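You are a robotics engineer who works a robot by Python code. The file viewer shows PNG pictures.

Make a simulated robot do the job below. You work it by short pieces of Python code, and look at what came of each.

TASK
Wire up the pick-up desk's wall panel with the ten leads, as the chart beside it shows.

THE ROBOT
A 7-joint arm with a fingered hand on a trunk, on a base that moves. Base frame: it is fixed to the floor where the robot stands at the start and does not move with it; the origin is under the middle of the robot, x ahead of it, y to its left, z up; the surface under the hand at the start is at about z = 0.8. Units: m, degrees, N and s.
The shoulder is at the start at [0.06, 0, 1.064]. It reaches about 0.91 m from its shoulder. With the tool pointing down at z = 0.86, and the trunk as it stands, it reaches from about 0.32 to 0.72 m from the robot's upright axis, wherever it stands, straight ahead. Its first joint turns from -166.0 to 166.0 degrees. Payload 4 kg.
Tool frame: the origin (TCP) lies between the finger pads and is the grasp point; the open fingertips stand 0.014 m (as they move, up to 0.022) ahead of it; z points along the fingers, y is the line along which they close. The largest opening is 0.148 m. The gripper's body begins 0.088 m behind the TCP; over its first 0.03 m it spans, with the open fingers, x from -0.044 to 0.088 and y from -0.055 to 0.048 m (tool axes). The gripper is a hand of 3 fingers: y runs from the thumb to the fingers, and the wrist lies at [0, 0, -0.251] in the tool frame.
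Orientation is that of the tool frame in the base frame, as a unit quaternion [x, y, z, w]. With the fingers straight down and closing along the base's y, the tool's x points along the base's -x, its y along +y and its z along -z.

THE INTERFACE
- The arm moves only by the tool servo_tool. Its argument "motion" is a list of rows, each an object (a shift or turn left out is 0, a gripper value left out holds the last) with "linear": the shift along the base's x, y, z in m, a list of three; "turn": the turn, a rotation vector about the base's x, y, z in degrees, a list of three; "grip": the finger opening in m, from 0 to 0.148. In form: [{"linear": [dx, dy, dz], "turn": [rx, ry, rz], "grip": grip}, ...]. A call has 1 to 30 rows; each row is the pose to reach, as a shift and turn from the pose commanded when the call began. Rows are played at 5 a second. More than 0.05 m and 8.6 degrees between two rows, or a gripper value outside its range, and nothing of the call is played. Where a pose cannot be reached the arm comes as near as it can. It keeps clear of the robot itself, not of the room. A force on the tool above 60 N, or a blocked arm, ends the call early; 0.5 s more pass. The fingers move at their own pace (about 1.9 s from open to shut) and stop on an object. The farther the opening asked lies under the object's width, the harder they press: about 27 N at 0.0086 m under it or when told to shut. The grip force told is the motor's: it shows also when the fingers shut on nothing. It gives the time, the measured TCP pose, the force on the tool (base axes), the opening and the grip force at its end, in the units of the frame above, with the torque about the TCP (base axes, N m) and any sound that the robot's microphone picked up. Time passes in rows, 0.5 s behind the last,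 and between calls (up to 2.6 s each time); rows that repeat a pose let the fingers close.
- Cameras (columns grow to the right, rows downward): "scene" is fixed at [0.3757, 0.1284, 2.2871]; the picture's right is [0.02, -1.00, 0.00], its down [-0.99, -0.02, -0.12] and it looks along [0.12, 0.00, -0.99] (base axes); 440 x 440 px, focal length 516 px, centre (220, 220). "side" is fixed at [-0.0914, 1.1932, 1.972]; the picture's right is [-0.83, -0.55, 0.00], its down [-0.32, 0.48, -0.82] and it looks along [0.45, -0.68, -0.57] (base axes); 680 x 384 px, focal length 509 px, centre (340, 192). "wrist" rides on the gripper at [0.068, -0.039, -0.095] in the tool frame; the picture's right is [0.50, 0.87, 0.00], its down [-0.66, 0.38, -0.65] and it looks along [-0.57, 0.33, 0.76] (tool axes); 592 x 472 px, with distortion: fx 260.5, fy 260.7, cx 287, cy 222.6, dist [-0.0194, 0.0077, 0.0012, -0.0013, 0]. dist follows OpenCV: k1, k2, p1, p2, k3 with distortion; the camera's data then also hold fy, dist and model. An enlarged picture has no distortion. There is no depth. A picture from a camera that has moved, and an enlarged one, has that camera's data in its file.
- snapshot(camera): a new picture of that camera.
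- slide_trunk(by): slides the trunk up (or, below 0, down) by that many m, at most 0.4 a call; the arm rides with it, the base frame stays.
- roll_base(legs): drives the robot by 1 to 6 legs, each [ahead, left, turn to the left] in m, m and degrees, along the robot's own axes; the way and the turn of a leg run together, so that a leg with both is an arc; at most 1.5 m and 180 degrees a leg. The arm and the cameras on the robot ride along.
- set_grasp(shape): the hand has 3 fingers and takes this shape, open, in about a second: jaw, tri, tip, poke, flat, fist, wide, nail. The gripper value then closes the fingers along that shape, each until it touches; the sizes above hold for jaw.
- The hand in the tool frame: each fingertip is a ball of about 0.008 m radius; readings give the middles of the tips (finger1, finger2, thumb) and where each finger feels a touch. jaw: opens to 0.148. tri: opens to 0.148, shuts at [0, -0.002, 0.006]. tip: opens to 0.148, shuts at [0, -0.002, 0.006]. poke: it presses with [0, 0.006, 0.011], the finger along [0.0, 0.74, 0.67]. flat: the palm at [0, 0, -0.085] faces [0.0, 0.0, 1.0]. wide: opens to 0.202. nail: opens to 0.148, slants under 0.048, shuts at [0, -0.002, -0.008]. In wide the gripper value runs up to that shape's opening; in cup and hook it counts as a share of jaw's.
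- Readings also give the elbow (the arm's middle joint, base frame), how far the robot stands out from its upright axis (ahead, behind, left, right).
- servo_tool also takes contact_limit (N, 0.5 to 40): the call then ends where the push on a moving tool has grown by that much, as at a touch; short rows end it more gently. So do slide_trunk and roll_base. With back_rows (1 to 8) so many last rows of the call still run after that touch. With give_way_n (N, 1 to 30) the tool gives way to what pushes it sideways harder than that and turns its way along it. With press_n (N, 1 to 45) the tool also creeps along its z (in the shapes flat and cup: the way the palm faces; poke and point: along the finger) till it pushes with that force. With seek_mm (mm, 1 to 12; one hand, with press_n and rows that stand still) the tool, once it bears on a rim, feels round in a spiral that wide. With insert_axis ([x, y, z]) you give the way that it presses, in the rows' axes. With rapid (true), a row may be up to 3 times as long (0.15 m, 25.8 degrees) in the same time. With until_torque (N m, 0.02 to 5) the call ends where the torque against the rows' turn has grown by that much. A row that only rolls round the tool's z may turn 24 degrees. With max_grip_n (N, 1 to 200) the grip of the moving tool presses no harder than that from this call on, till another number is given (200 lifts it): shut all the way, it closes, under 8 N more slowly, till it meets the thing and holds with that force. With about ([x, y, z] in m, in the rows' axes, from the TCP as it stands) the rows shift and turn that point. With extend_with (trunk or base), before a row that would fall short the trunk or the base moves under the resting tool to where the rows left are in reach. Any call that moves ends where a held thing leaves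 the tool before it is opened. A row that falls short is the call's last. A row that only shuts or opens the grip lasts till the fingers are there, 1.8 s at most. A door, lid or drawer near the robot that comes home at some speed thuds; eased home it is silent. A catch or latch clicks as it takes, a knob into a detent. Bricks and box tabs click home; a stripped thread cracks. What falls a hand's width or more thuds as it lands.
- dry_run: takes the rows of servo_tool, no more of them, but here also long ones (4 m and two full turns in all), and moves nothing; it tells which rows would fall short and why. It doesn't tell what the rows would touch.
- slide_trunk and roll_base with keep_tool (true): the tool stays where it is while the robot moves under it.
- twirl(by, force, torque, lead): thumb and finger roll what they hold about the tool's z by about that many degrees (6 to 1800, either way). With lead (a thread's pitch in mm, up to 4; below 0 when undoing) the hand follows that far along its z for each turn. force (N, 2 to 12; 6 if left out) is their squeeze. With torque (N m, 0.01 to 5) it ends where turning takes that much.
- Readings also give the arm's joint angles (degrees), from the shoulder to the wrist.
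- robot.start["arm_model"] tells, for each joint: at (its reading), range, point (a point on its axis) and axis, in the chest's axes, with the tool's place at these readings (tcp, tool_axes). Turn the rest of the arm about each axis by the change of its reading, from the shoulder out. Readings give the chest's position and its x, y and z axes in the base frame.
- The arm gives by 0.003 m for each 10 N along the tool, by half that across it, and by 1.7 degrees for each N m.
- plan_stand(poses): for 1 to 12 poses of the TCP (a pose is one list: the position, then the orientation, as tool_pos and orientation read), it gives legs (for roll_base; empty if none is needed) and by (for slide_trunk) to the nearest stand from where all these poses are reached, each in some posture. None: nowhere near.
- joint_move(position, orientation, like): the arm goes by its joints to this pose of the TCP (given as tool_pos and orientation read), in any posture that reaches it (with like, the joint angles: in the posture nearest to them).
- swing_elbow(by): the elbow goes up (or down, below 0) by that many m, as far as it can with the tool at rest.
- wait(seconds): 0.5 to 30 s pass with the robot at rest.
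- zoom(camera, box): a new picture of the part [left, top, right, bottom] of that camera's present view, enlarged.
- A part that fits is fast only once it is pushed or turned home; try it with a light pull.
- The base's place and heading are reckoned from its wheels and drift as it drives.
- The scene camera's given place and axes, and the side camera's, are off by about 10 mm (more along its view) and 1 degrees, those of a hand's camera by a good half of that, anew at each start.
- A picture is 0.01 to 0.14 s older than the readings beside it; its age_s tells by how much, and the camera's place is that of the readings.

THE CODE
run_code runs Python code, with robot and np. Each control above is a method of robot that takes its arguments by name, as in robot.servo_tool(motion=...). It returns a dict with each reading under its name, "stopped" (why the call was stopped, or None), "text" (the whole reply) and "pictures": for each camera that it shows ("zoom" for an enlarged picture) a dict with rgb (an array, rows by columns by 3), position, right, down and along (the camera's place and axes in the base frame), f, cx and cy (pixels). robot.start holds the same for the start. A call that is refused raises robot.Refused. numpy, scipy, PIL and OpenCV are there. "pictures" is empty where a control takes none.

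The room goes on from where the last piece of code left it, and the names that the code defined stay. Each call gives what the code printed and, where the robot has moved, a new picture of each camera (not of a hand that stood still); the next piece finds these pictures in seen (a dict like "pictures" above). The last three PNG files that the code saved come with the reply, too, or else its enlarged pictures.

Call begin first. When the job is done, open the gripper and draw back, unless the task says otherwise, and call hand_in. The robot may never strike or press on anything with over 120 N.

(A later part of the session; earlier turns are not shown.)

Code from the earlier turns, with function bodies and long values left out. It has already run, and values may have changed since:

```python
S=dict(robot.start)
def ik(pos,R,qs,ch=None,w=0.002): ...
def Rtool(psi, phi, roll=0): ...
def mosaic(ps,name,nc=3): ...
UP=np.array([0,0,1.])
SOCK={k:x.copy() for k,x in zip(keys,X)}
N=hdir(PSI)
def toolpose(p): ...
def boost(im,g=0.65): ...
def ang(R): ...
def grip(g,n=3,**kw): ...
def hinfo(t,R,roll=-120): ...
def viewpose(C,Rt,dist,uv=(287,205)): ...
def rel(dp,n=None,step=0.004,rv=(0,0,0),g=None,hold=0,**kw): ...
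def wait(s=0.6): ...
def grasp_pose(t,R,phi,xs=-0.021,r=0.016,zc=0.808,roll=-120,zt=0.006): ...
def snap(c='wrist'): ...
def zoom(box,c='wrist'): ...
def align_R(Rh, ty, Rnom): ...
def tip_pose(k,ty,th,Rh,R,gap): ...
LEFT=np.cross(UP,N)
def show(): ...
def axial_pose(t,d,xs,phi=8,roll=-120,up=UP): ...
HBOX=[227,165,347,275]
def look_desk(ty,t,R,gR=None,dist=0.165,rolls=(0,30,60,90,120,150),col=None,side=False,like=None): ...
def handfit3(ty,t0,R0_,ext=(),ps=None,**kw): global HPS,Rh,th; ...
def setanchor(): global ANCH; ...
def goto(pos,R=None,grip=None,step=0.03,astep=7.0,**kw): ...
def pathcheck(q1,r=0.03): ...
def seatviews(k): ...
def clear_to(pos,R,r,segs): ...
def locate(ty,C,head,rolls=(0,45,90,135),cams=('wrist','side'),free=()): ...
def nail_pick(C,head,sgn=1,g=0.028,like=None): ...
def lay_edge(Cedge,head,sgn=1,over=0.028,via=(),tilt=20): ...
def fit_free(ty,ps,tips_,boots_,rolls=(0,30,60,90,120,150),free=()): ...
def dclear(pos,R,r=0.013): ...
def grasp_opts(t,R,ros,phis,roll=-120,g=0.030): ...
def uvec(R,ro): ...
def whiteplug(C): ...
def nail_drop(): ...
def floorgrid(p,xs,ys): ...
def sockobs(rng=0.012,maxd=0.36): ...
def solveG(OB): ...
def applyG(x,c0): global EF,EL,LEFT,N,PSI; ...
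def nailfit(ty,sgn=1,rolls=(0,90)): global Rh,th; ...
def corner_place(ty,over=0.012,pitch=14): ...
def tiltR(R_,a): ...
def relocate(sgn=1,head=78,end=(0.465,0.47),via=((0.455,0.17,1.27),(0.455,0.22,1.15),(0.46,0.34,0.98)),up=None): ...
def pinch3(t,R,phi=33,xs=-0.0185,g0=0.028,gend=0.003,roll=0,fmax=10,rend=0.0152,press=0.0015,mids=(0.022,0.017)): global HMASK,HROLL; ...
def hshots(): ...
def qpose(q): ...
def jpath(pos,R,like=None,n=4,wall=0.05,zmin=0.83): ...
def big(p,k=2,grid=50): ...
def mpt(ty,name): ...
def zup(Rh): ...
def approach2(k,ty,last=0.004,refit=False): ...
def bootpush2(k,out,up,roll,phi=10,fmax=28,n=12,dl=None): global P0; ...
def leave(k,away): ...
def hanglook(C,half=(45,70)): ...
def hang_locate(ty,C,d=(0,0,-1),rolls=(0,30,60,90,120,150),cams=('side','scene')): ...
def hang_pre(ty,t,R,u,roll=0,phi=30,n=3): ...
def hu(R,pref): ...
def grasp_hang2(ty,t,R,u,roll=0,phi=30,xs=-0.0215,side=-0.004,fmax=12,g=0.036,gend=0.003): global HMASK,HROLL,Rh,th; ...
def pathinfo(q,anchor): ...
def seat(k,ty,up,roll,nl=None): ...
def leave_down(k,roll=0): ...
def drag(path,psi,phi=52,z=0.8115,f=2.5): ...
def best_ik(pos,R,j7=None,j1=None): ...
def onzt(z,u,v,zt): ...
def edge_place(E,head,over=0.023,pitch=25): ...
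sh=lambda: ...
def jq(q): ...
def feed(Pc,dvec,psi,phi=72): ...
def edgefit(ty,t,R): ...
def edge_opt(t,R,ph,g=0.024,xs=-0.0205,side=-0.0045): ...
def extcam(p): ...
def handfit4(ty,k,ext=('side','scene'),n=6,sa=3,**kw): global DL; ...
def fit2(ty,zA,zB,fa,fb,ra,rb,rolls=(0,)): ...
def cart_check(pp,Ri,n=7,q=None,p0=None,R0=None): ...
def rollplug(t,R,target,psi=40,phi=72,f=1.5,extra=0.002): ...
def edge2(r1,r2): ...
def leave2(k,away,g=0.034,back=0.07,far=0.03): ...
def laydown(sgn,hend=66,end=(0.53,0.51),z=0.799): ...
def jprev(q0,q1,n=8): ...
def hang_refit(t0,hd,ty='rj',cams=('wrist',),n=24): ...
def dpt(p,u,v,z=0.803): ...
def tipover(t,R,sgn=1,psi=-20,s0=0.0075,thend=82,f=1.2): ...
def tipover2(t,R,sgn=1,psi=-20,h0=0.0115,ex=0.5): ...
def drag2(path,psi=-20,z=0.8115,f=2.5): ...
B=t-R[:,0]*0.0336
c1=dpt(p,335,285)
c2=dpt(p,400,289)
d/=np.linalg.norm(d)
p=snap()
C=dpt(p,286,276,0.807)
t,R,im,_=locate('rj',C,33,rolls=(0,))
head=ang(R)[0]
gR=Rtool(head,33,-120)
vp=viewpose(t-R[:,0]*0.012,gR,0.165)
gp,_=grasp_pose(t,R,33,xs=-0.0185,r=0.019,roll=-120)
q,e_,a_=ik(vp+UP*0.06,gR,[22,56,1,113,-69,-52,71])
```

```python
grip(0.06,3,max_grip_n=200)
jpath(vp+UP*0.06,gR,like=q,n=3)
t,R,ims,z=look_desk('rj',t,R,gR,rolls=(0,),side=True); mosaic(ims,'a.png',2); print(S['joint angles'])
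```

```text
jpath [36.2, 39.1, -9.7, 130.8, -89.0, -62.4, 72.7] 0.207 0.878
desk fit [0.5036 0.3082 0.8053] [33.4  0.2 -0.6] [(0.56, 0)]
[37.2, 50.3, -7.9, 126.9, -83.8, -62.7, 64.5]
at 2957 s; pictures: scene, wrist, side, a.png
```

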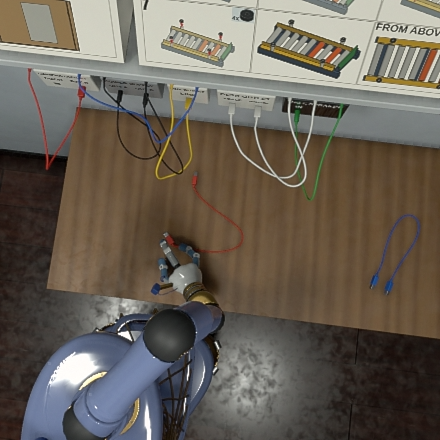

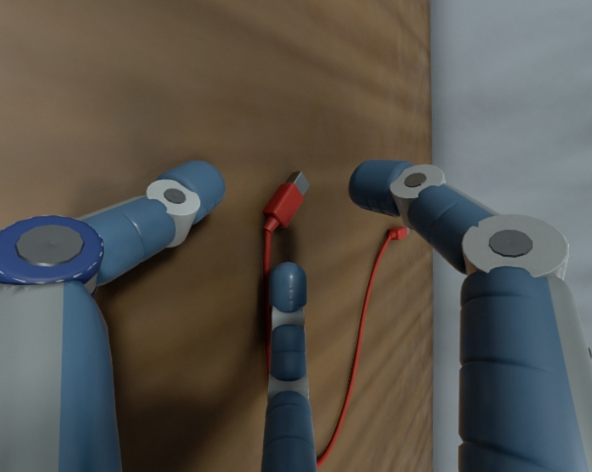

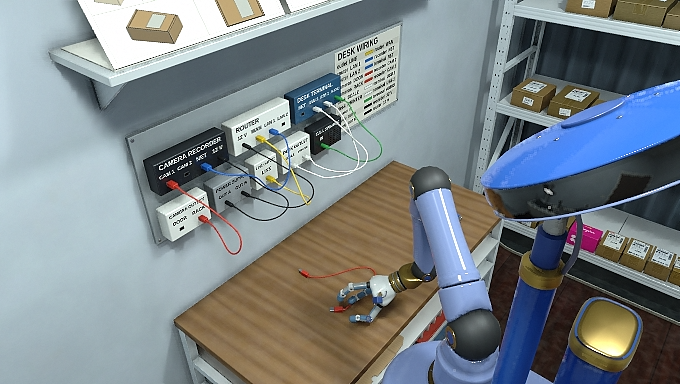

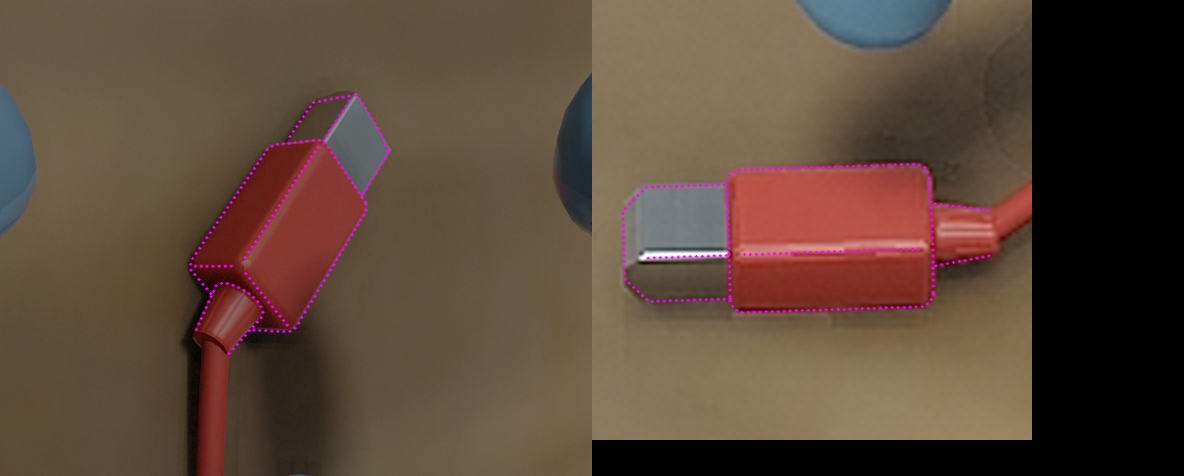

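```python
gp,gR=pinch3(t,R,g0=0.036,gend=0.008,roll=-120,fmax=8,rend=0.019,press=0.001,mids=(0.03,0.024))
wait(1); show(); tp,Rt=toolpose(snap()); th,Rh=Rt.T@(t-tp),Rt.T@R; print(hinfo(th,Rh,-120))
r=handfit3('rj',th,Rh,ext=('side',),n=8,sa=5,st=0.0015); mosaic(r,'a.png',2)
```

```text
STOPPED stopped in row 7: the force on the tool changed by as much a
t 2961.6 pos [0.4868, 0.2981, 0.8221] F(n,l,u) [-0.6  0.4  1.8] gap 0.0348 gf 0.1 r [24.8 25.4 25.3] touch --X
  stopped: stopped in row 7: the force on the tool changed by as much as was aske
  desk vs plan -0.7
STOPPED stopped in row 3: the held thing left the tool; the commande
t 2964.8 pos [0.4885, 0.2985, 0.8203] F(n,l,u) [0.7 1.3 7.6] gap 0.0245 gf 0.1 r [20.4 19.2 19.4] touch -XX
t 2966.8 pos [0.4877, 0.2977, 0.8155] F(n,l,u) [-1.8  2.3  7.7] gap 0.0154 gf 7.7 r [ 4.6 15.4 12.8] touch XXX
t 2967.8 pos [0.4878, 0.2975, 0.8157] F(n,l,u) [-1.7  1.8  7.8] gap 0.0153 gf 7.2 r [ 4.6 15.4 12.8] touch -XX
front(fwd,left,up) [21.79 -0.84  0.05] yaw,tilt,roll [ 0.1 33.2 -0.7]
    front(fwd,left,up) [22.58 -1.02  1.29] yaw,tilt,roll [ 4.8 34.5 -4.2] 0.6 [array([ 1.3, -0.5])]
    front(fwd,left,up) [22.59 -1.03  1.29] yaw,tilt,roll [ 4.8 34.5 -4.2] 0.6 [array([ 1.3, -0.5])]
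    front(fwd,left,up) [22.58 -1.02  1.29] yaw,tilt,roll [ 4.8 34.5 -4.2] 0.6 [array([ 1.3, -0.5])]
at 2968 s; pictures: scene, wrist, side, a.png
```

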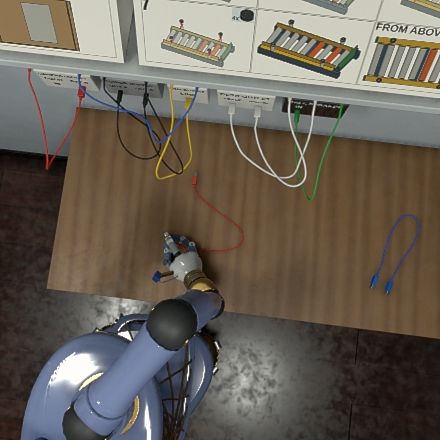

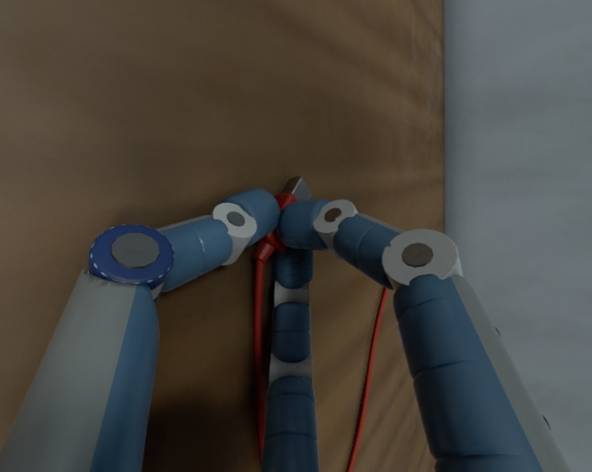

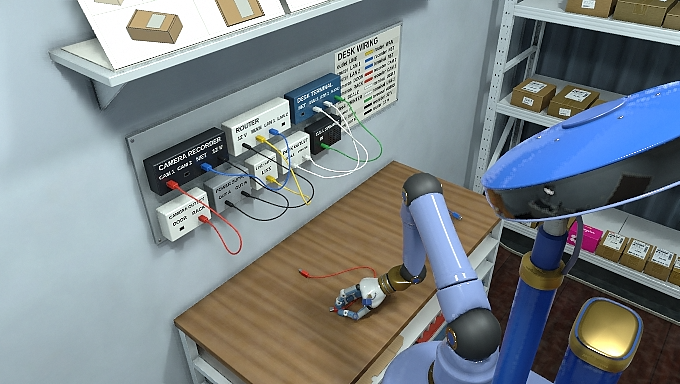

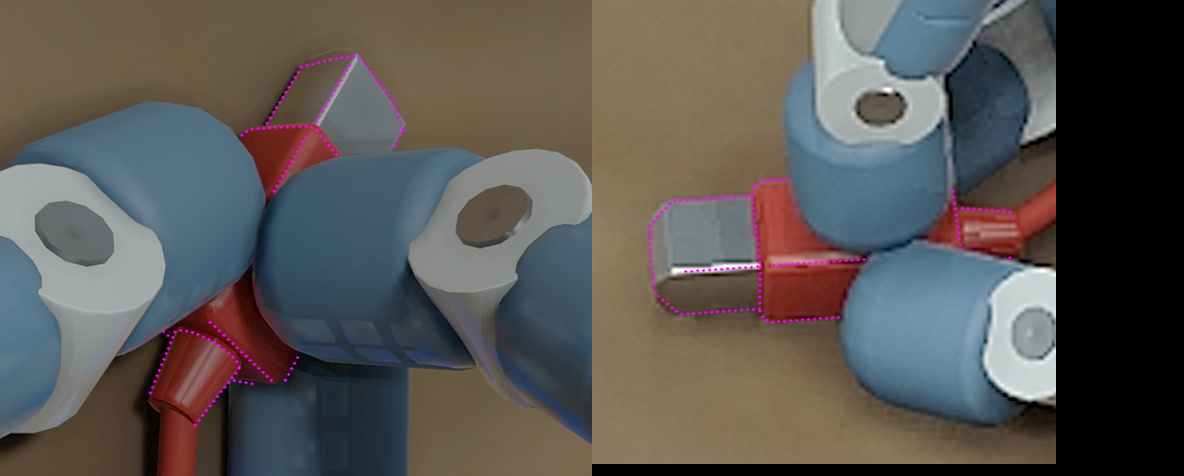

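```python
rel(UP*0.006,step=0.001); wait(0.5); show(); rel(UP*0.014,step=0.003); wait(3); show()
r=handfit3('rj',th,Rh,ext=('side',),n=8,sa=5,st=0.0015); mosaic(r,'a.png',2)
```

```text
t 2969.9 pos [0.4887, 0.2988, 0.8221] F(n,l,u) [-0.   0.1 -0.3] gap 0.0153 gf 3.6 r [ 9.7 15.8 16.5] touch -XX
t 2974.2 pos [0.4873, 0.2965, 0.8346] F(n,l,u) [ 0.1  0.1 -0.2] gap 0.0147 gf 3.4 r [ 9.7 17.4 15.1] touch -XX
    front(fwd,left,up) [23.55 -0.61 -0.44] yaw,tilt,roll [ 1.  32.8 -0.3] 0.59 [array([ 0.3, -1.6])]
    front(fwd,left,up) [23.58 -0.63 -0.45] yaw,tilt,roll [ 1.  32.8 -0.3] 0.59 [array([ 0.3, -1.6])]
    front(fwd,left,up) [23.56 -0.61 -0.44] yaw,tilt,roll [ 1.  32.7 -0.3] 0.58 [array([ 0.3, -1.6])]
at 2974 s; pictures: scene, wrist, side, a.png
```

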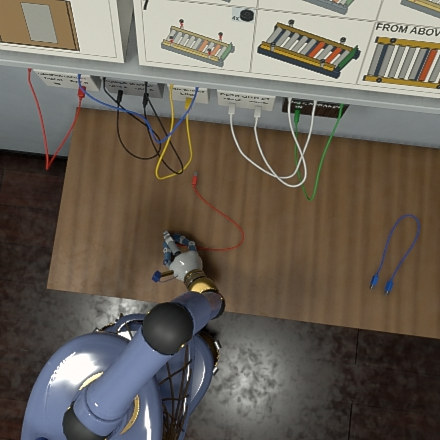

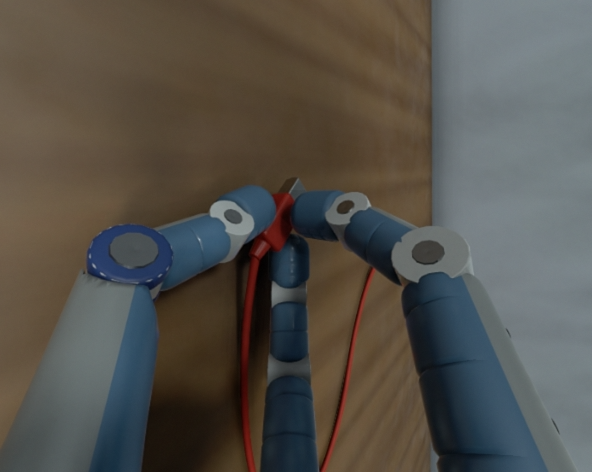

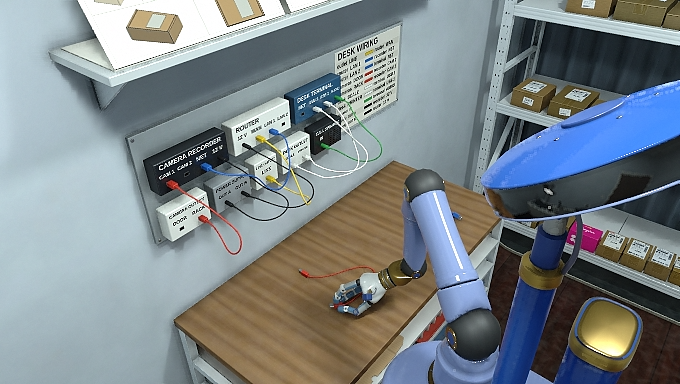

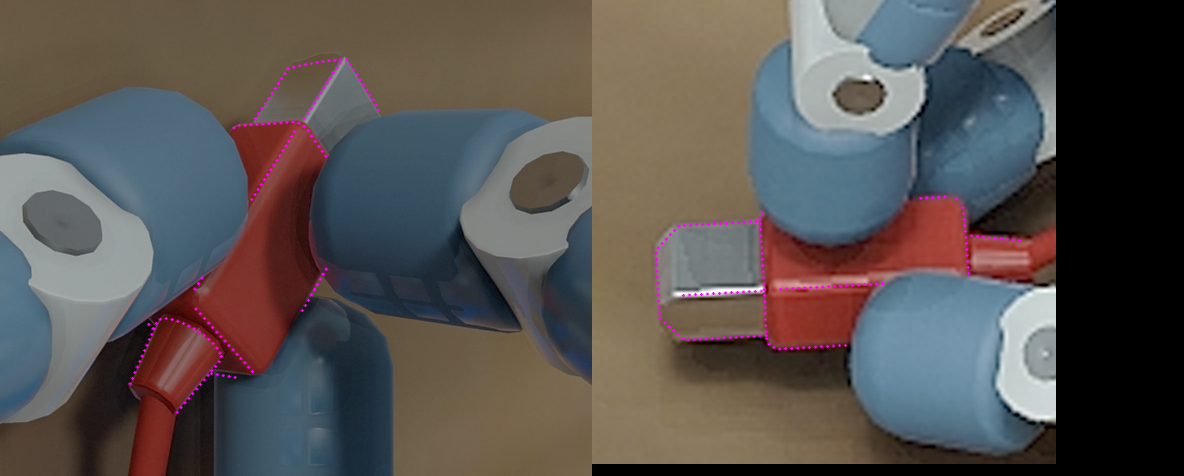

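```python
rel(-UP*0.009,step=0.003); ims=[]
for g in (0.004,0.0):
    grip(g,4,max_grip_n=8); wait(2); show(); ims.append(boost(zoom(HBOX)['rgb']))
wait(4); show()
r=handfit3('rj',th,Rh,ext=('side',),n=8,sa=5,st=0.0015); mosaic(ims+r,'a.png',2)
```

```text
t 2978.2 pos [0.4888, 0.2979, 0.8253] F(n,l,u) [ 0.  -0.1 -0.1] gap 0.0147 gf 3.2 r [ 9.7 16.  15.1] touch -XX
t 2981.2 pos [0.4888, 0.2979, 0.8253] F(n,l,u) [-0.  0. -0.] gap 0.0147 gf 3.7 r [ 9.7 16.  15.1] touch -XX
t 2985.2 pos [0.4888, 0.2979, 0.8253] F(n,l,u) [ 0.1 -0.1 -0.2] gap 0.0147 gf 3.9 r [ 9.7 16.  15.1] touch -XX
    front(fwd,left,up) [23.33 -0.4  -0.19] yaw,tilt,roll [ 1.2 32.7 -1.5] 0.58 [array([ 0.6, -1.2])]
    front(fwd,left,up) [23.34 -0.4  -0.2 ] yaw,tilt,roll [ 1.2 32.6 -1.4] 0.57 [array([ 0.6, -1.2])]
    front(fwd,left,up) [23.32 -0.39 -0.19] yaw,tilt,roll [ 1.1 32.6 -1.4] 0.57 [array([ 0.6, -1.2])]
at 2985 s; pictures: scene, wrist, side, a.png
```

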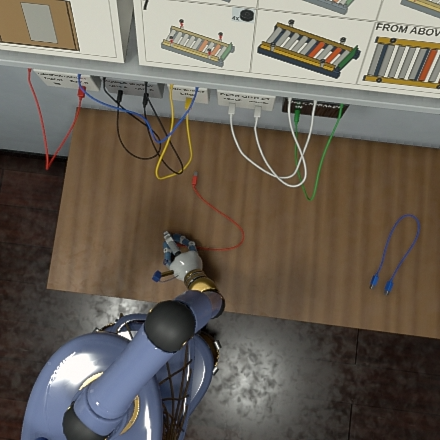

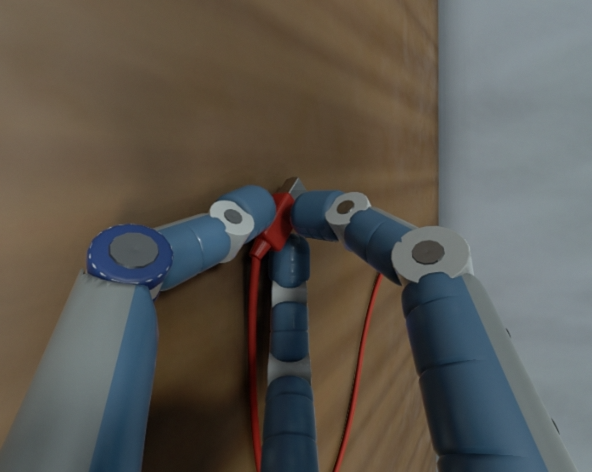

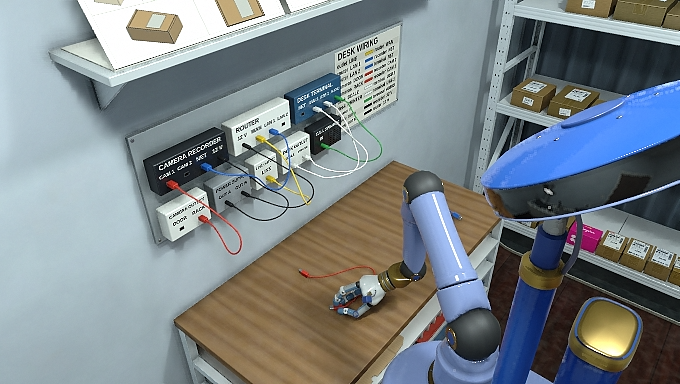

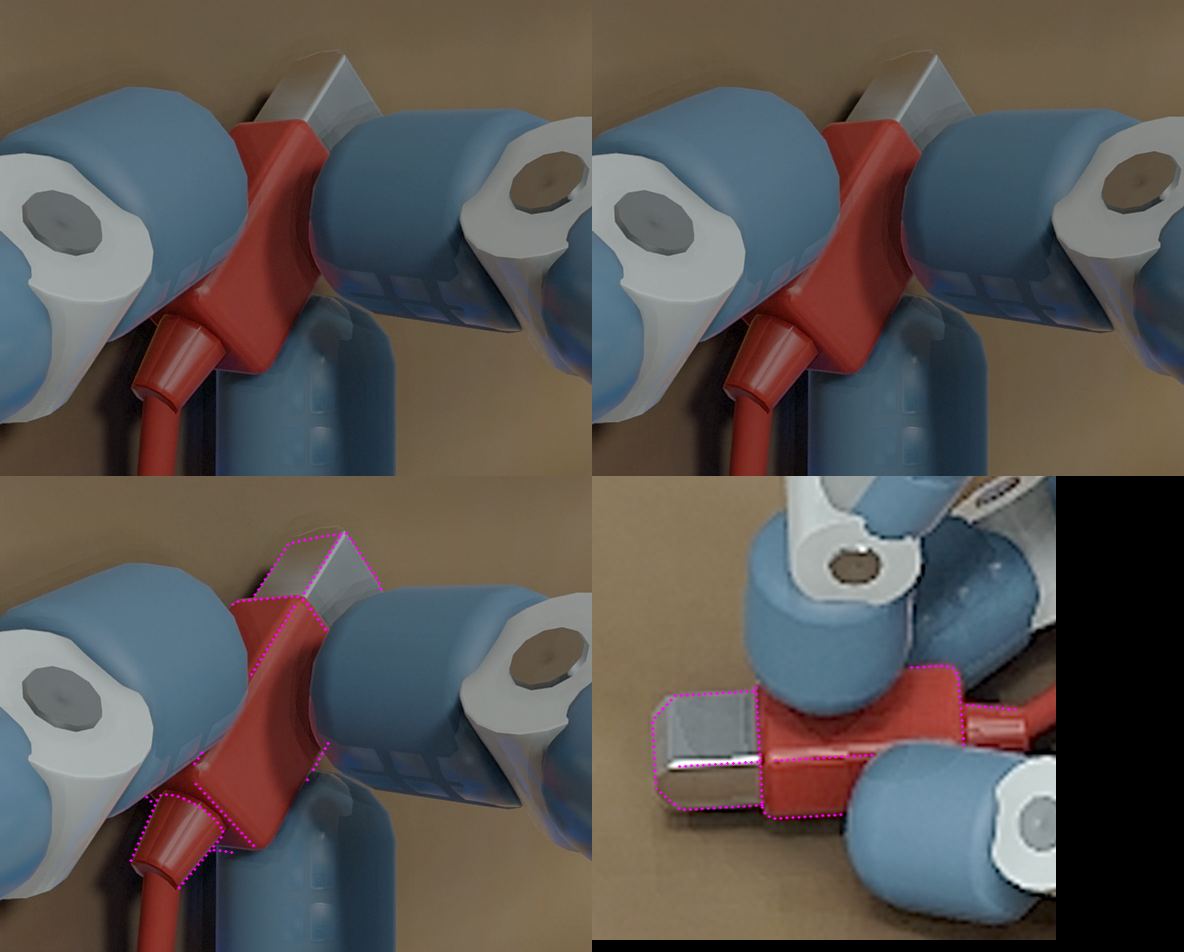

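```python
ims=[]
grip(0.003,4,max_grip_n=9); wait(2); show(); ims.append(boost(zoom(HBOX)['rgb']))
wait(4); show(); ims.append(boost(zoom(HBOX)['rgb']))
r=handfit3('rj',th,Rh,ext=('side',),n=8,sa=5,st=0.0015); mosaic(ims+r,'a.png',2)
```

```text
t 2988.2 pos [0.4888, 0.2979, 0.8253] F(n,l,u) [ 0.2 -0.1 -0.3] gap 0.0153 gf 3.9 r [ 9.5 15.9 15.1] touch -XX
t 2992.2 pos [0.4888, 0.2979, 0.8253] F(n,l,u) [-0.1  0.  -0.1] gap 0.015 gf 4.6 r [ 9.5 15.6 14.9] touch -XX
    front(fwd,left,up) [22.97 -0.91 -0.02] yaw,tilt,roll [ 0.4 33.3 -1.5] 0.59 [array([ 0.5, -1.2])]
    front(fwd,left,up) [22.93 -0.89 -0.01] yaw,tilt,roll [ 0.4 33.3 -1.5] 0.59 [array([ 0.6, -1.2])]
    front(fwd,left,up) [22.93 -0.89 -0.  ] yaw,tilt,roll [ 0.4 33.3 -1.5] 0.59 [array([ 0.6, -1.2])]
at 2992 s; pictures: scene, wrist, side, a.png
```

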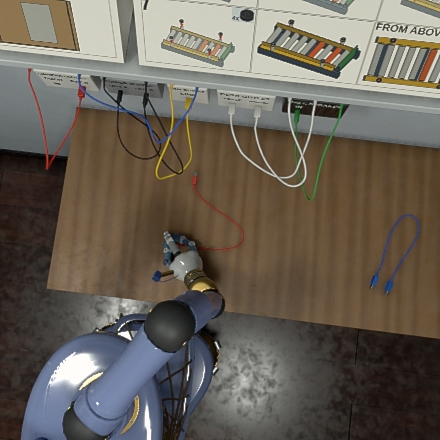

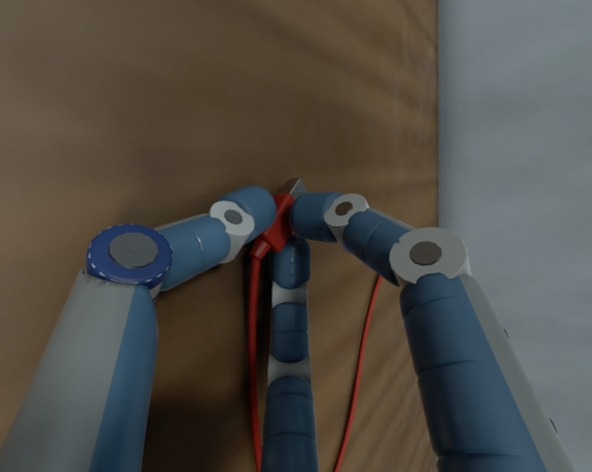

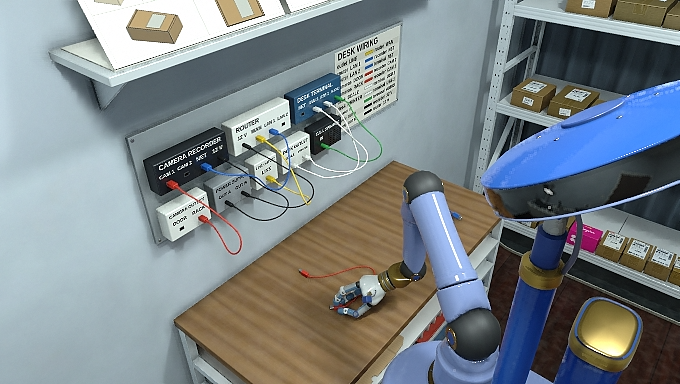

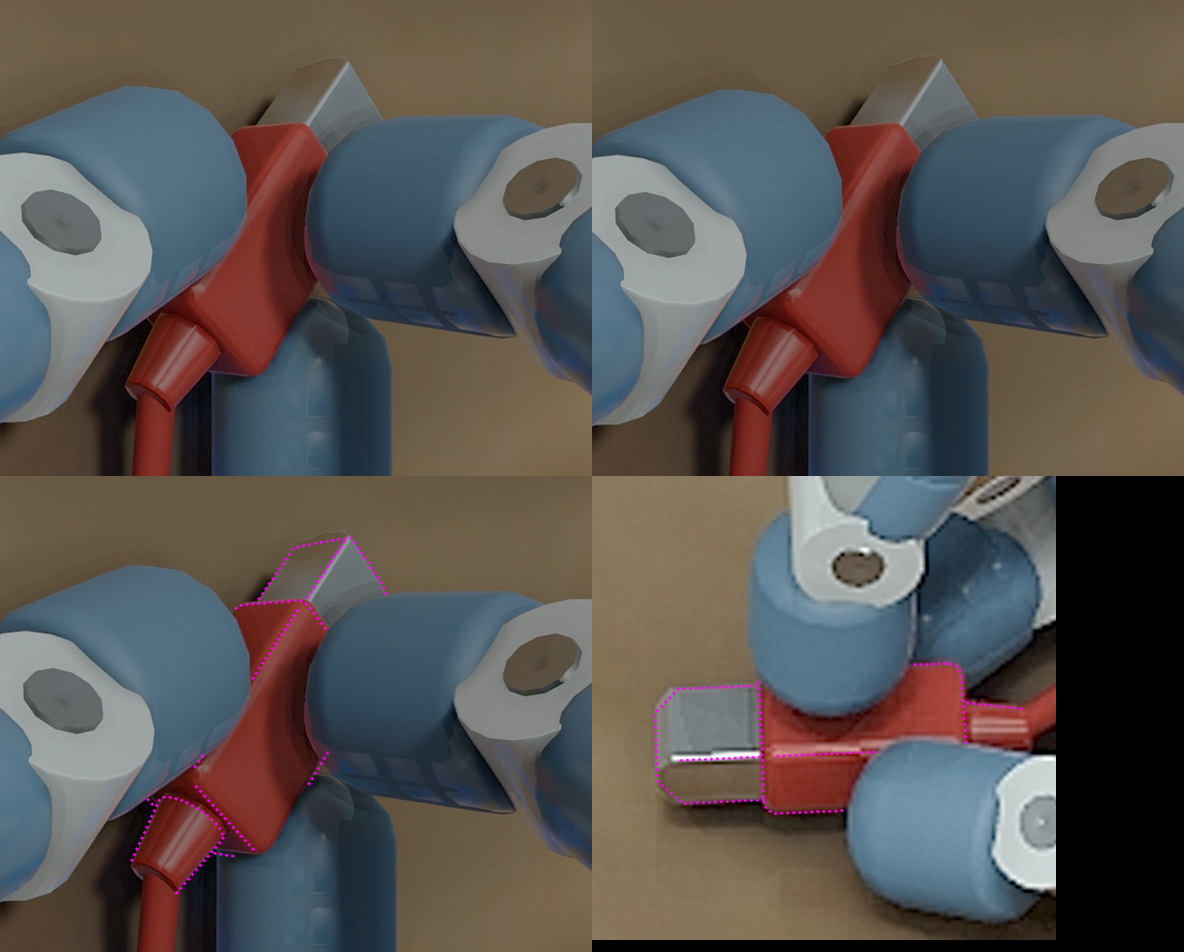

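```python
ims=[]
for f in (12,15,18):
    grip(0.003,3,max_grip_n=f); wait(1.5); show(); ims.append(boost(zoom(HBOX)['rgb']))
    if S['gripper_force']>7.5: break
wait(3); show()
r=handfit3('rj',th,Rh,ext=('side',),n=8,sa=5,st=0.0015); mosaic(ims[-1:]+r,'a.png',3)
```

```text
t 2994.4 pos [0.4888, 0.2979, 0.8253] F(n,l,u) [-0.   0.2 -0.1] gap 0.0142 gf 5.9 r [ 6.4 15.6 14.5] touch -XX
t 2996.6 pos [0.4888, 0.2979, 0.8253] F(n,l,u) [-0.2 -0.1 -0.1] gap 0.0136 gf 6.4 r [ 4.5 15.6 14.1] touch -XX
t 2998.8 pos [0.4888, 0.2979, 0.8253] F(n,l,u) [ 0.1 -0.   0. ] gap 0.014 gf 8.6 r [ 4.  14.7 14.1] touch -XX
t 3001.8 pos [0.4888, 0.2979, 0.8253] F(n,l,u) [ 0.   0.1 -0.1] gap 0.0141 gf 8.1 r [ 4.  14.7 14.1] touch -XX
    front(fwd,left,up) [23.31 -0.41  0.36] yaw,tilt,roll [ 2.6 33.6 -2.5] 0.59 [array([ 0.4, -1.2])]
    front(fwd,left,up) [23.29 -0.41  0.37] yaw,tilt,roll [ 2.6 33.6 -2.5] 0.59 [array([ 0.4, -1.2])]
    front(fwd,left,up) [23.31 -0.41  0.36] yaw,tilt,roll [ 2.7 33.6 -2.5] 0.58 [array([ 0.4, -1.2])]
at 3002 s; pictures: scene, wrist, side, a.png
```

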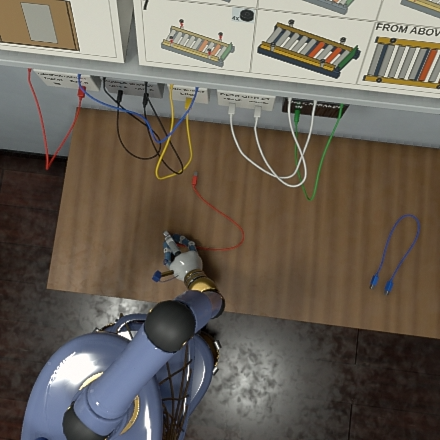

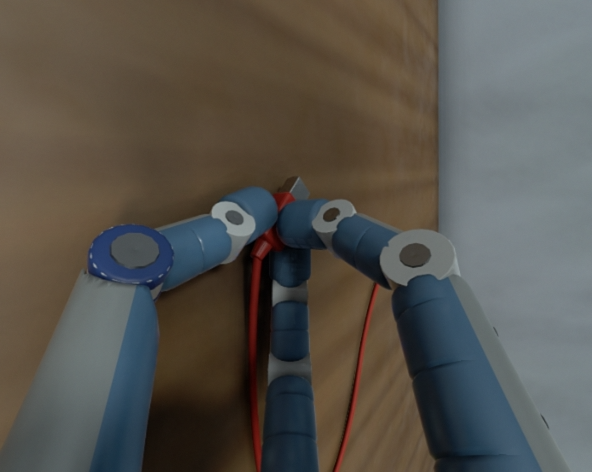

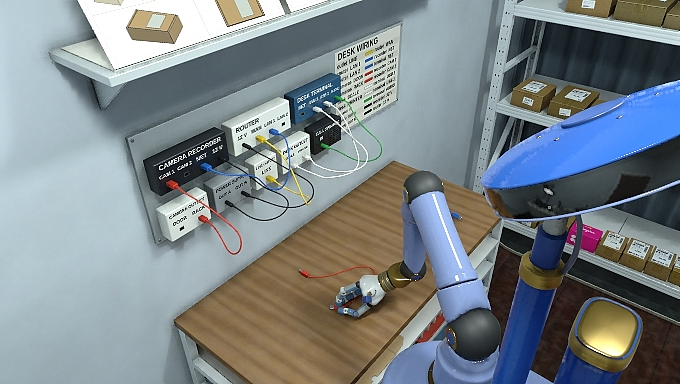

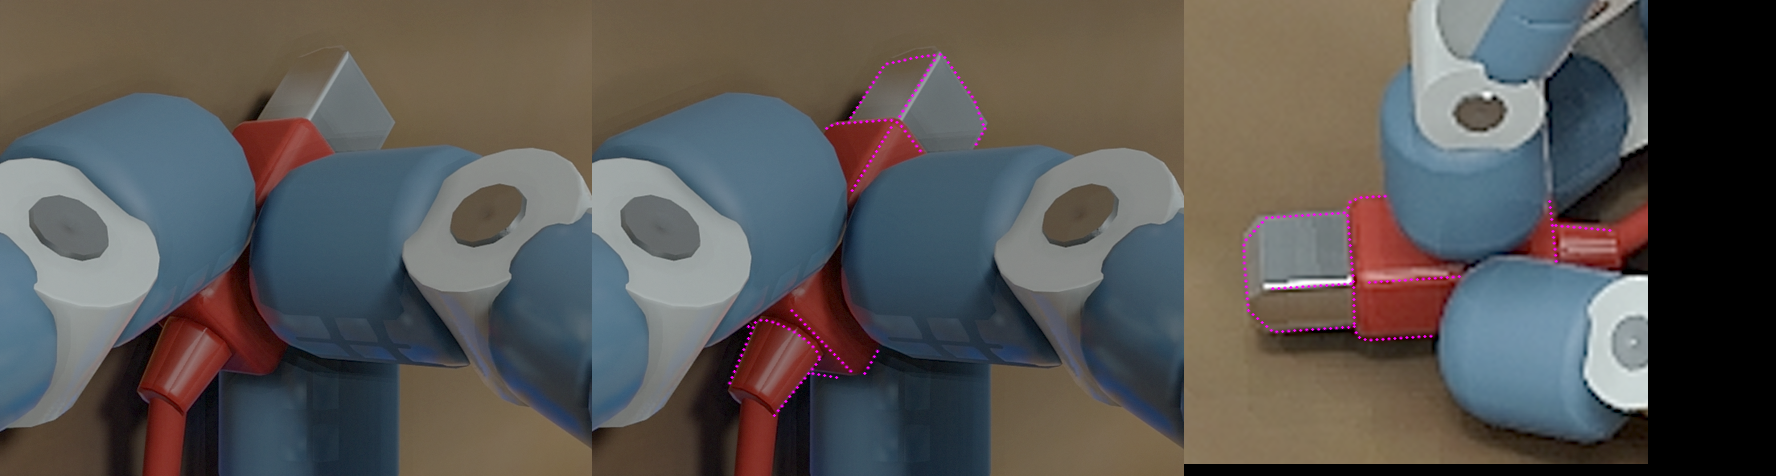

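```python
k='CAM2'; setanchor()
goto(np.array([0.47,0.31,0.93]),gR,step=0.01); show()
pc=snap('scene'); psd=snap('side')
za=zoom([160,170,270,270],'side'); zb=zoom([10,60,130,180],'scene'); mosaic([za,zb],'a.png',2)
Rn=axial_pose(SOCK[k],N,0,33,-120,UP)[1]; Ri=align_R(Rh,'rj',Rn)
p1=tip_pose(k,'rj',th,Rh,Ri,0.28)-LEFT*0.05+UP*0.04; print(p1)
q1,e_,a_=ik(p1,Ri,[-20,7,-1,96,-44,26,111]); jprev(np.array(S['joint angles']),q1)
cart_check(tip_pose(k,'rj',th,Rh,Ri,0.0),Ri,6,q1,p1,Ri)
```

```text
t 3004.5 pos [0.4698, 0.31, 0.93] F(n,l,u) [ 0.1  0.1 -0.8] gap 0.0141 gf 8.1 r [ 4.  15.5 14.1] touch -XX
[0.5095 0.4737 1.3322]
[ 34.  34.  -8. 132. -89. -60.  78.] tcp [0.471 0.309 0.931] cam [0.385 0.334 1.016] w [0.295 0.195 1.069]
[ 26.  26.  -7. 129. -81. -45.  82.] tcp [0.529 0.293 0.965] cam [0.447 0.342 1.043] w [0.346 0.224 1.122]
[ 17.  18.  -6. 126. -74. -31.  85.] tcp [0.578 0.293 1.023] cam [0.501 0.361 1.091] w [0.384 0.267 1.179]
[  9.  11.  -5. 123. -66. -17.  89.] tcp [0.611 0.31  1.095] cam [0.54  0.391 1.154] w [0.406 0.319 1.24 ]
[  1.   3.  -4. 120. -58.  -2.  92.] tcp [0.62  0.341 1.17 ] cam [0.556 0.43  1.226] w [0.408 0.375 1.301]
[ -8.  -5.  -4. 117. -50.  12.  96.] tcp [0.604 0.382 1.238] cam [0.548 0.473 1.298] w [0.391 0.43  1.361]
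[-16. -12.  -3. 114. -42.  26. 100.] tcp [0.567 0.428 1.292] cam [0.516 0.514 1.364] w [0.355 0.476 1.419]
[-25. -20.  -2. 111. -35.  41. 103.] tcp [0.509 0.474 1.332] cam [0.465 0.549 1.419] w [0.303 0.508 1.471]
[-25. -20.  -2. 111. -35.  41. 103.] 0.0 w [0.3  0.51 1.47] c [0.46 0.55 1.42]
[-24. -11.  -4. 104. -34.  37. 102.] 0.0 w [0.36 0.51 1.46] c [0.52 0.55 1.41]
[-23.  -1.  -5.  96. -32.  34. 100.] 0.0 w [0.42 0.51 1.46] c [0.58 0.55 1.4 ]
[-21.   9.  -5.  86. -28.  34.  96.] 0.0 w [0.47 0.51 1.45] c [0.64 0.56 1.39]
[-18.  19.  -4.  74. -25.  35.  93.] 0.0 w [0.53 0.52 1.44] c [0.69 0.56 1.39]
[-16.  31.  -2.  57. -22.  39.  89.] 0.0 w [0.59 0.52 1.43] c [0.75 0.56 1.38]
at 3004 s; pictures: scene, wrist, side, a.png
```

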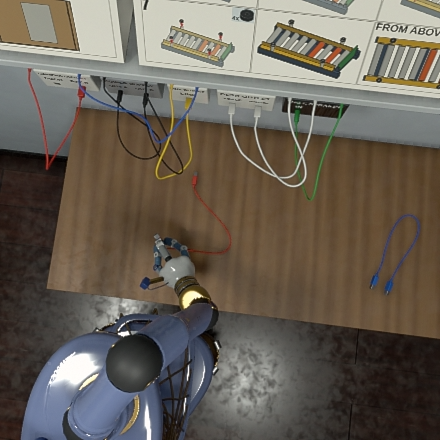

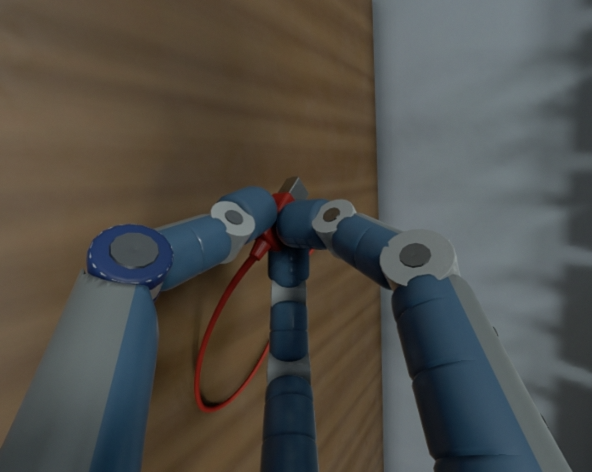

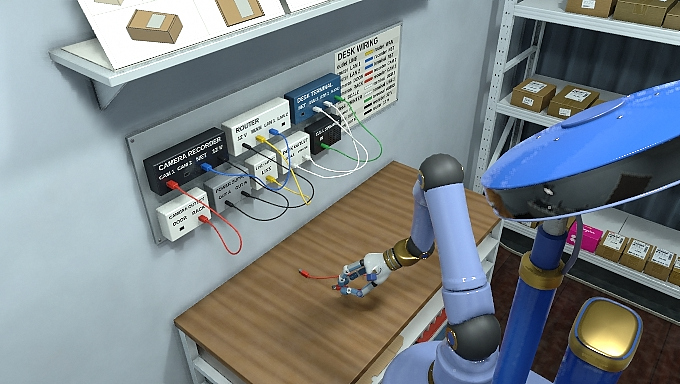

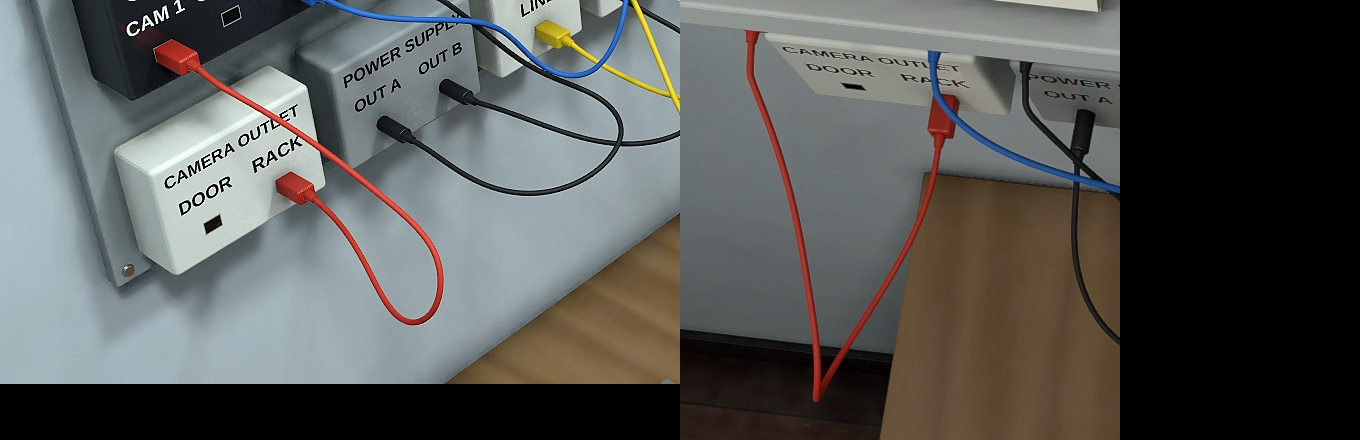

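```python
q=np.array(S['joint angles']); W=[]
for pos,h in (((0.48,0.30,1.08),28),((0.49,0.33,1.22),18),((0.50,0.38,1.31),5),((0.52,0.44,1.33),None)):
    R_=Ri if h is None else Rtool(h,33,-120); qn,e_,a_=ik(np.array(pos),R_,q); jprev(q,qn,3); print(); q=qn; W.append((np.array(pos),R_,qn))
for pos,R_,qn in W[:2]:
    jpath(pos,R_,like=qn,n=2); show()
```

```text
[ 34.  34.  -8. 132. -89. -60.  78.] tcp [0.471 0.309 0.931] cam [0.385 0.334 1.016] w [0.295 0.195 1.069]
[ 33.  22.  -8. 131. -96. -59.  94.] tcp [0.481 0.302 1.006] cam [0.396 0.329 1.091] w [0.301 0.193 1.143]
[  32.    9.   -9.  130. -103.  -58.  109.] tcp [0.48 0.3  1.08] cam [0.397 0.333 1.165] w [0.294 0.201 1.217]

[  32.    9.   -9.  130. -103.  -58.  109.] tcp [0.48 0.3  1.08] cam [0.397 0.333 1.165] w [0.294 0.201 1.217]
[  32.   -1.   -5.  127. -109.  -54.  128.] tcp [0.489 0.313 1.149] cam [0.41  0.351 1.235] w [0.298 0.227 1.288]
[  32.  -11.   -0.  124. -115.  -51.  146.] tcp [0.49 0.33 1.22] cam [0.414 0.376 1.305] w [0.29  0.265 1.357]

[  32.  -11.   -0.  124. -115.  -51.  146.] tcp [0.49 0.33 1.22] cam [0.414 0.376 1.305] w [0.29  0.265 1.357]
[  55.  -22.   19.  120. -112.  -56.  159.] tcp [0.483 0.349 1.299] cam [0.406 0.403 1.38 ] w [0.268 0.305 1.421]
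[  78.  -33.   38.  116. -109.  -62.  171.] tcp [0.5  0.38 1.31] cam [0.436 0.442 1.395] w [0.29  0.362 1.447]

[  78.  -33.   38.  116. -109.  -62.  171.] tcp [0.5  0.38 1.31] cam [0.436 0.442 1.395] w [0.29  0.362 1.447]
[ 84. -43.  40. 119. -99. -65. 171.] tcp [0.506 0.405 1.318] cam [0.439 0.472 1.397] w [0.286 0.399 1.44 ]
[ 89. -53.  42. 122. -90. -67. 171.] tcp [0.517 0.424 1.316] cam [0.448 0.497 1.388] w [0.29  0.431 1.423]

jpath [31.2, 9.4, -10.2, 129.6, -102.7, -57.9, 109.5] 0.291 0.906
t 3006.5 pos [0.4806, 0.2997, 1.0795] F(n,l,u) [ 1.1 -0.8 -0.9] gap 0.0134 gf 8.3 r [ 3.9 15.5 13.5] touch -XX
jpath [30.9, -11.0, -1.3, 123.7, -115.2, -50.3, 146.7] 0.283 1.055
t 3008.5 pos [0.4903, 0.33, 1.2197] F(n,l,u) [ 0.3  0.2 -1. ] gap 0.0133 gf 8.8 r [ 2.  15.5 14. ] touch XXX
at 3008 s; pictures: scene, wrist, side
```

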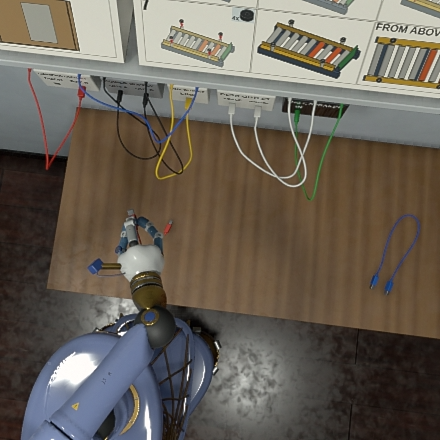

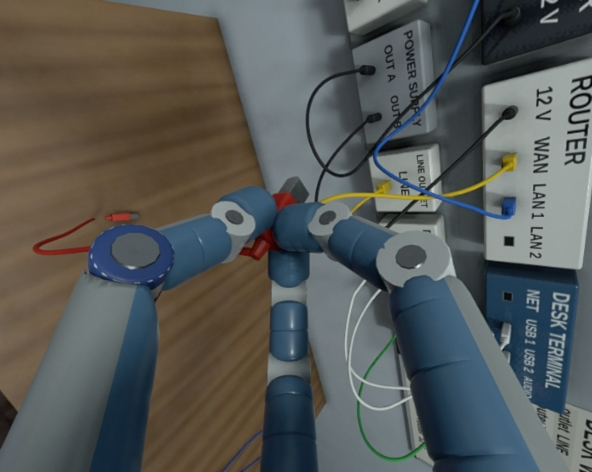

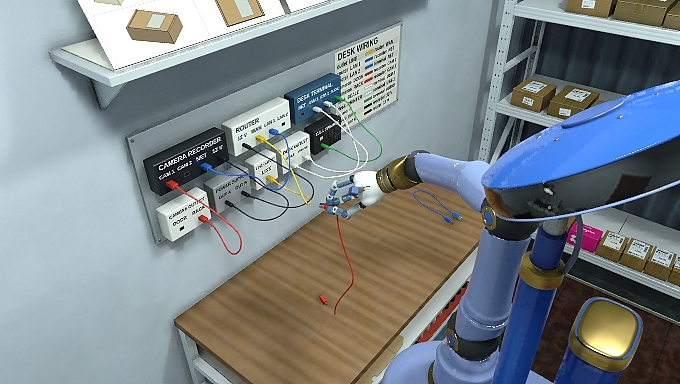

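```python
wait(1.5); show()
r=handfit3('rj',th,Rh,ext=('side','scene'),n=8,sa=5,st=0.0015); mosaic(r,'a.png',3)
Ri=align_R(Rh,'rj',Rn); p1=np.array([0.50,0.44,1.33])
q1,e_,a_=ik(p1,Ri,[-20,-20,-1,111,-35,41,103]); jprev(np.array(S['joint angles']),q1)
```

```text
t 3012.6 pos [0.4903, 0.3302, 1.2195] F(n,l,u) [-0.1  0.4 -0.1] gap 0.0148 gf 7.5 r [ 3. 16. 14.] touch -XX
    front(fwd,left,up) [23.19 -1.17  0.15] yaw,tilt,roll [-1.5 32.7  3.3] 0.53 [array([0.8, 0.2]), array([0.8, 0.9])]
    front(fwd,left,up) [23.19 -1.17  0.15] yaw,tilt,roll [-1.5 32.7  3.4] 0.53 [array([0.8, 0.2]), array([0.8, 0.9])]
    front(fwd,left,up) [22.1  -0.58  0.38] yaw,tilt,roll [-1.5 33.   3.3] 0.51 [array([1.4, 0. ]), array([0.4, 1.8])]
[  31.  -11.   -1.  124. -115.  -50.  146.] tcp [0.491 0.329 1.22 ] cam [0.414 0.376 1.305] w [0.29  0.264 1.357]
[  23.  -13.   -2.  122. -103.  -38.  139.] tcp [0.533 0.333 1.275] cam [0.446 0.392 1.338] w [0.305 0.295 1.373]
[ 15. -15.  -3. 121. -91. -25. 131.] tcp [0.557 0.337 1.324] cam [0.468 0.408 1.372] w [0.315 0.327 1.389]
[  7. -16.  -4. 120. -79. -13. 123.] tcp [0.565 0.342 1.36 ] cam [0.481 0.423 1.4  ] w [0.319 0.359 1.405]
[ -1. -18.  -5. 118. -67.  -0. 115.] tcp [0.562 0.351 1.377] cam [0.486 0.438 1.419] w [0.318 0.391 1.421]
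[ -9. -20.  -6. 117. -56.  12. 107.] tcp [0.551 0.368 1.375] cam [0.483 0.457 1.427] w [0.313 0.42  1.436]
[-17. -22.  -7. 116. -44.  25. 100.] tcp [0.531 0.397 1.357] cam [0.472 0.482 1.423] w [0.304 0.447 1.451]
[-25. -24.  -8. 114. -32.  37.  92.] tcp [0.5  0.44 1.33] cam [0.45  0.518 1.412] w [0.291 0.47  1.466]
at 3013 s; pictures: scene, wrist, side, a.png
```

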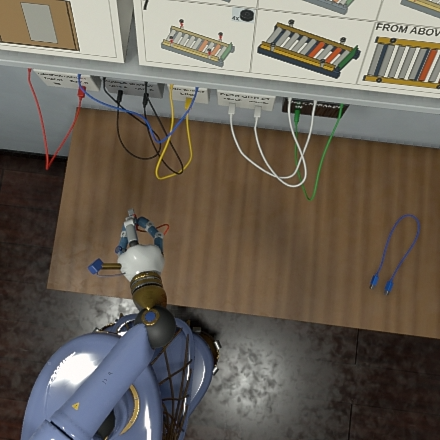

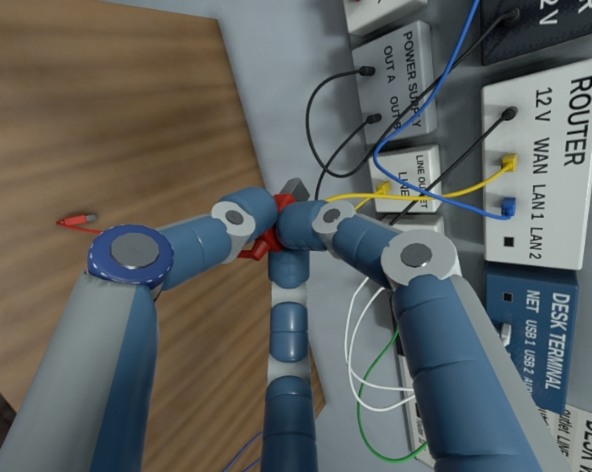

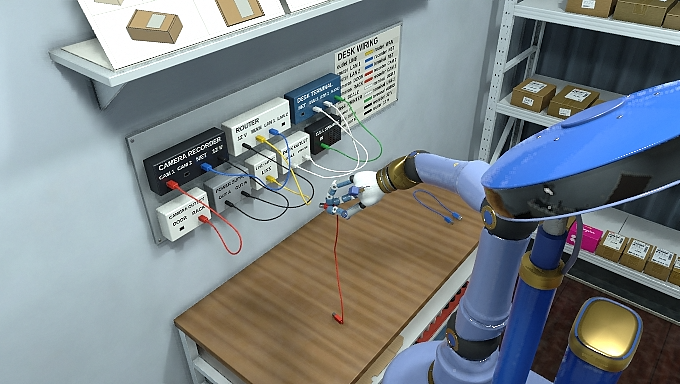

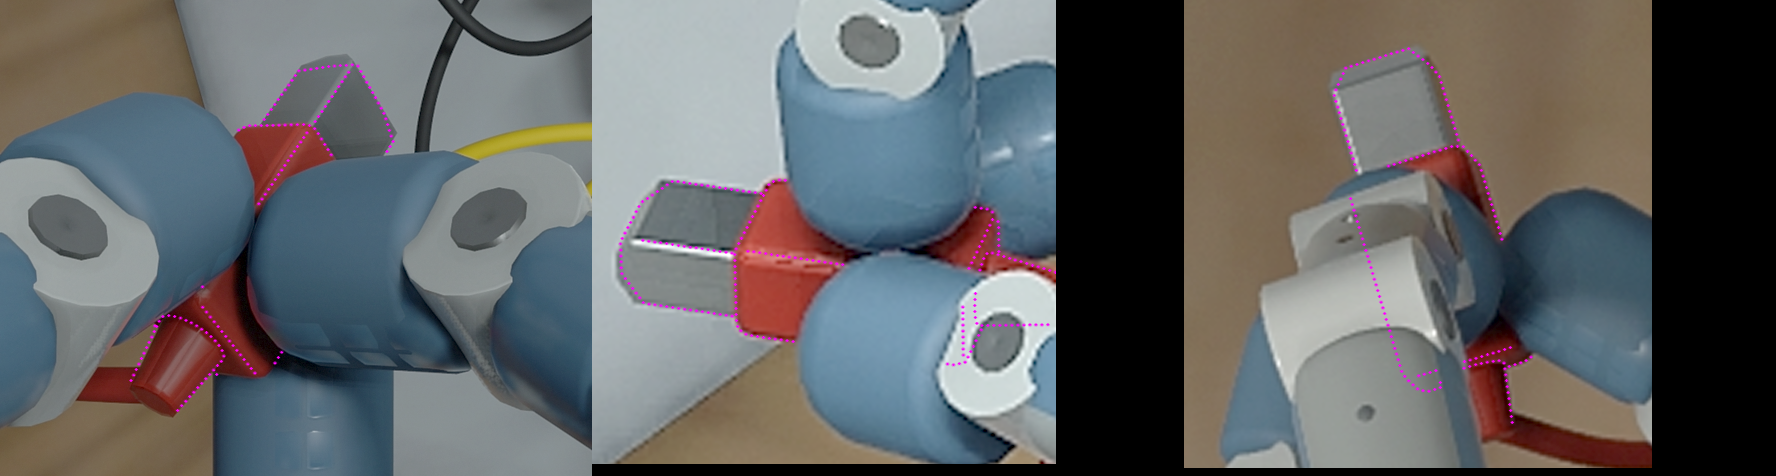

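```python
setanchor(); jpath(p1,Ri,like=q1,n=10); wait(2); show()
p2=tip_pose(k,'rj',th,Rh,Ri,0.13)-LEFT*0.025+UP*0.02
goto(p2,Ri,step=0.008,contact_limit=4); wait(1); show(); print(S['joint angles'])
```

```text
jpath [-24.2, -23.5, -7.1, 114.1, -30.9, 36.9, 91.0] 0.22 1.195
t 3023.2 pos [0.4999, 0.4405, 1.3295] F(n,l,u) [-0.   0.1 -0.4] gap 0.0131 gf 12.7 r [ 0.4 15.9 13.6] touch XXX
t 3031.5 pos [0.6619, 0.4777, 1.3131] F(n,l,u) [ 0.1  0.1 -0.6] gap 0.0151 gf 8.4 r [ 4.3 15.  13.6] touch -XX
[-22.3, 4.5, -7.2, 91.3, -27.4, 30.8, 90.6]
at 3031 s; pictures: scene, wrist, side
```

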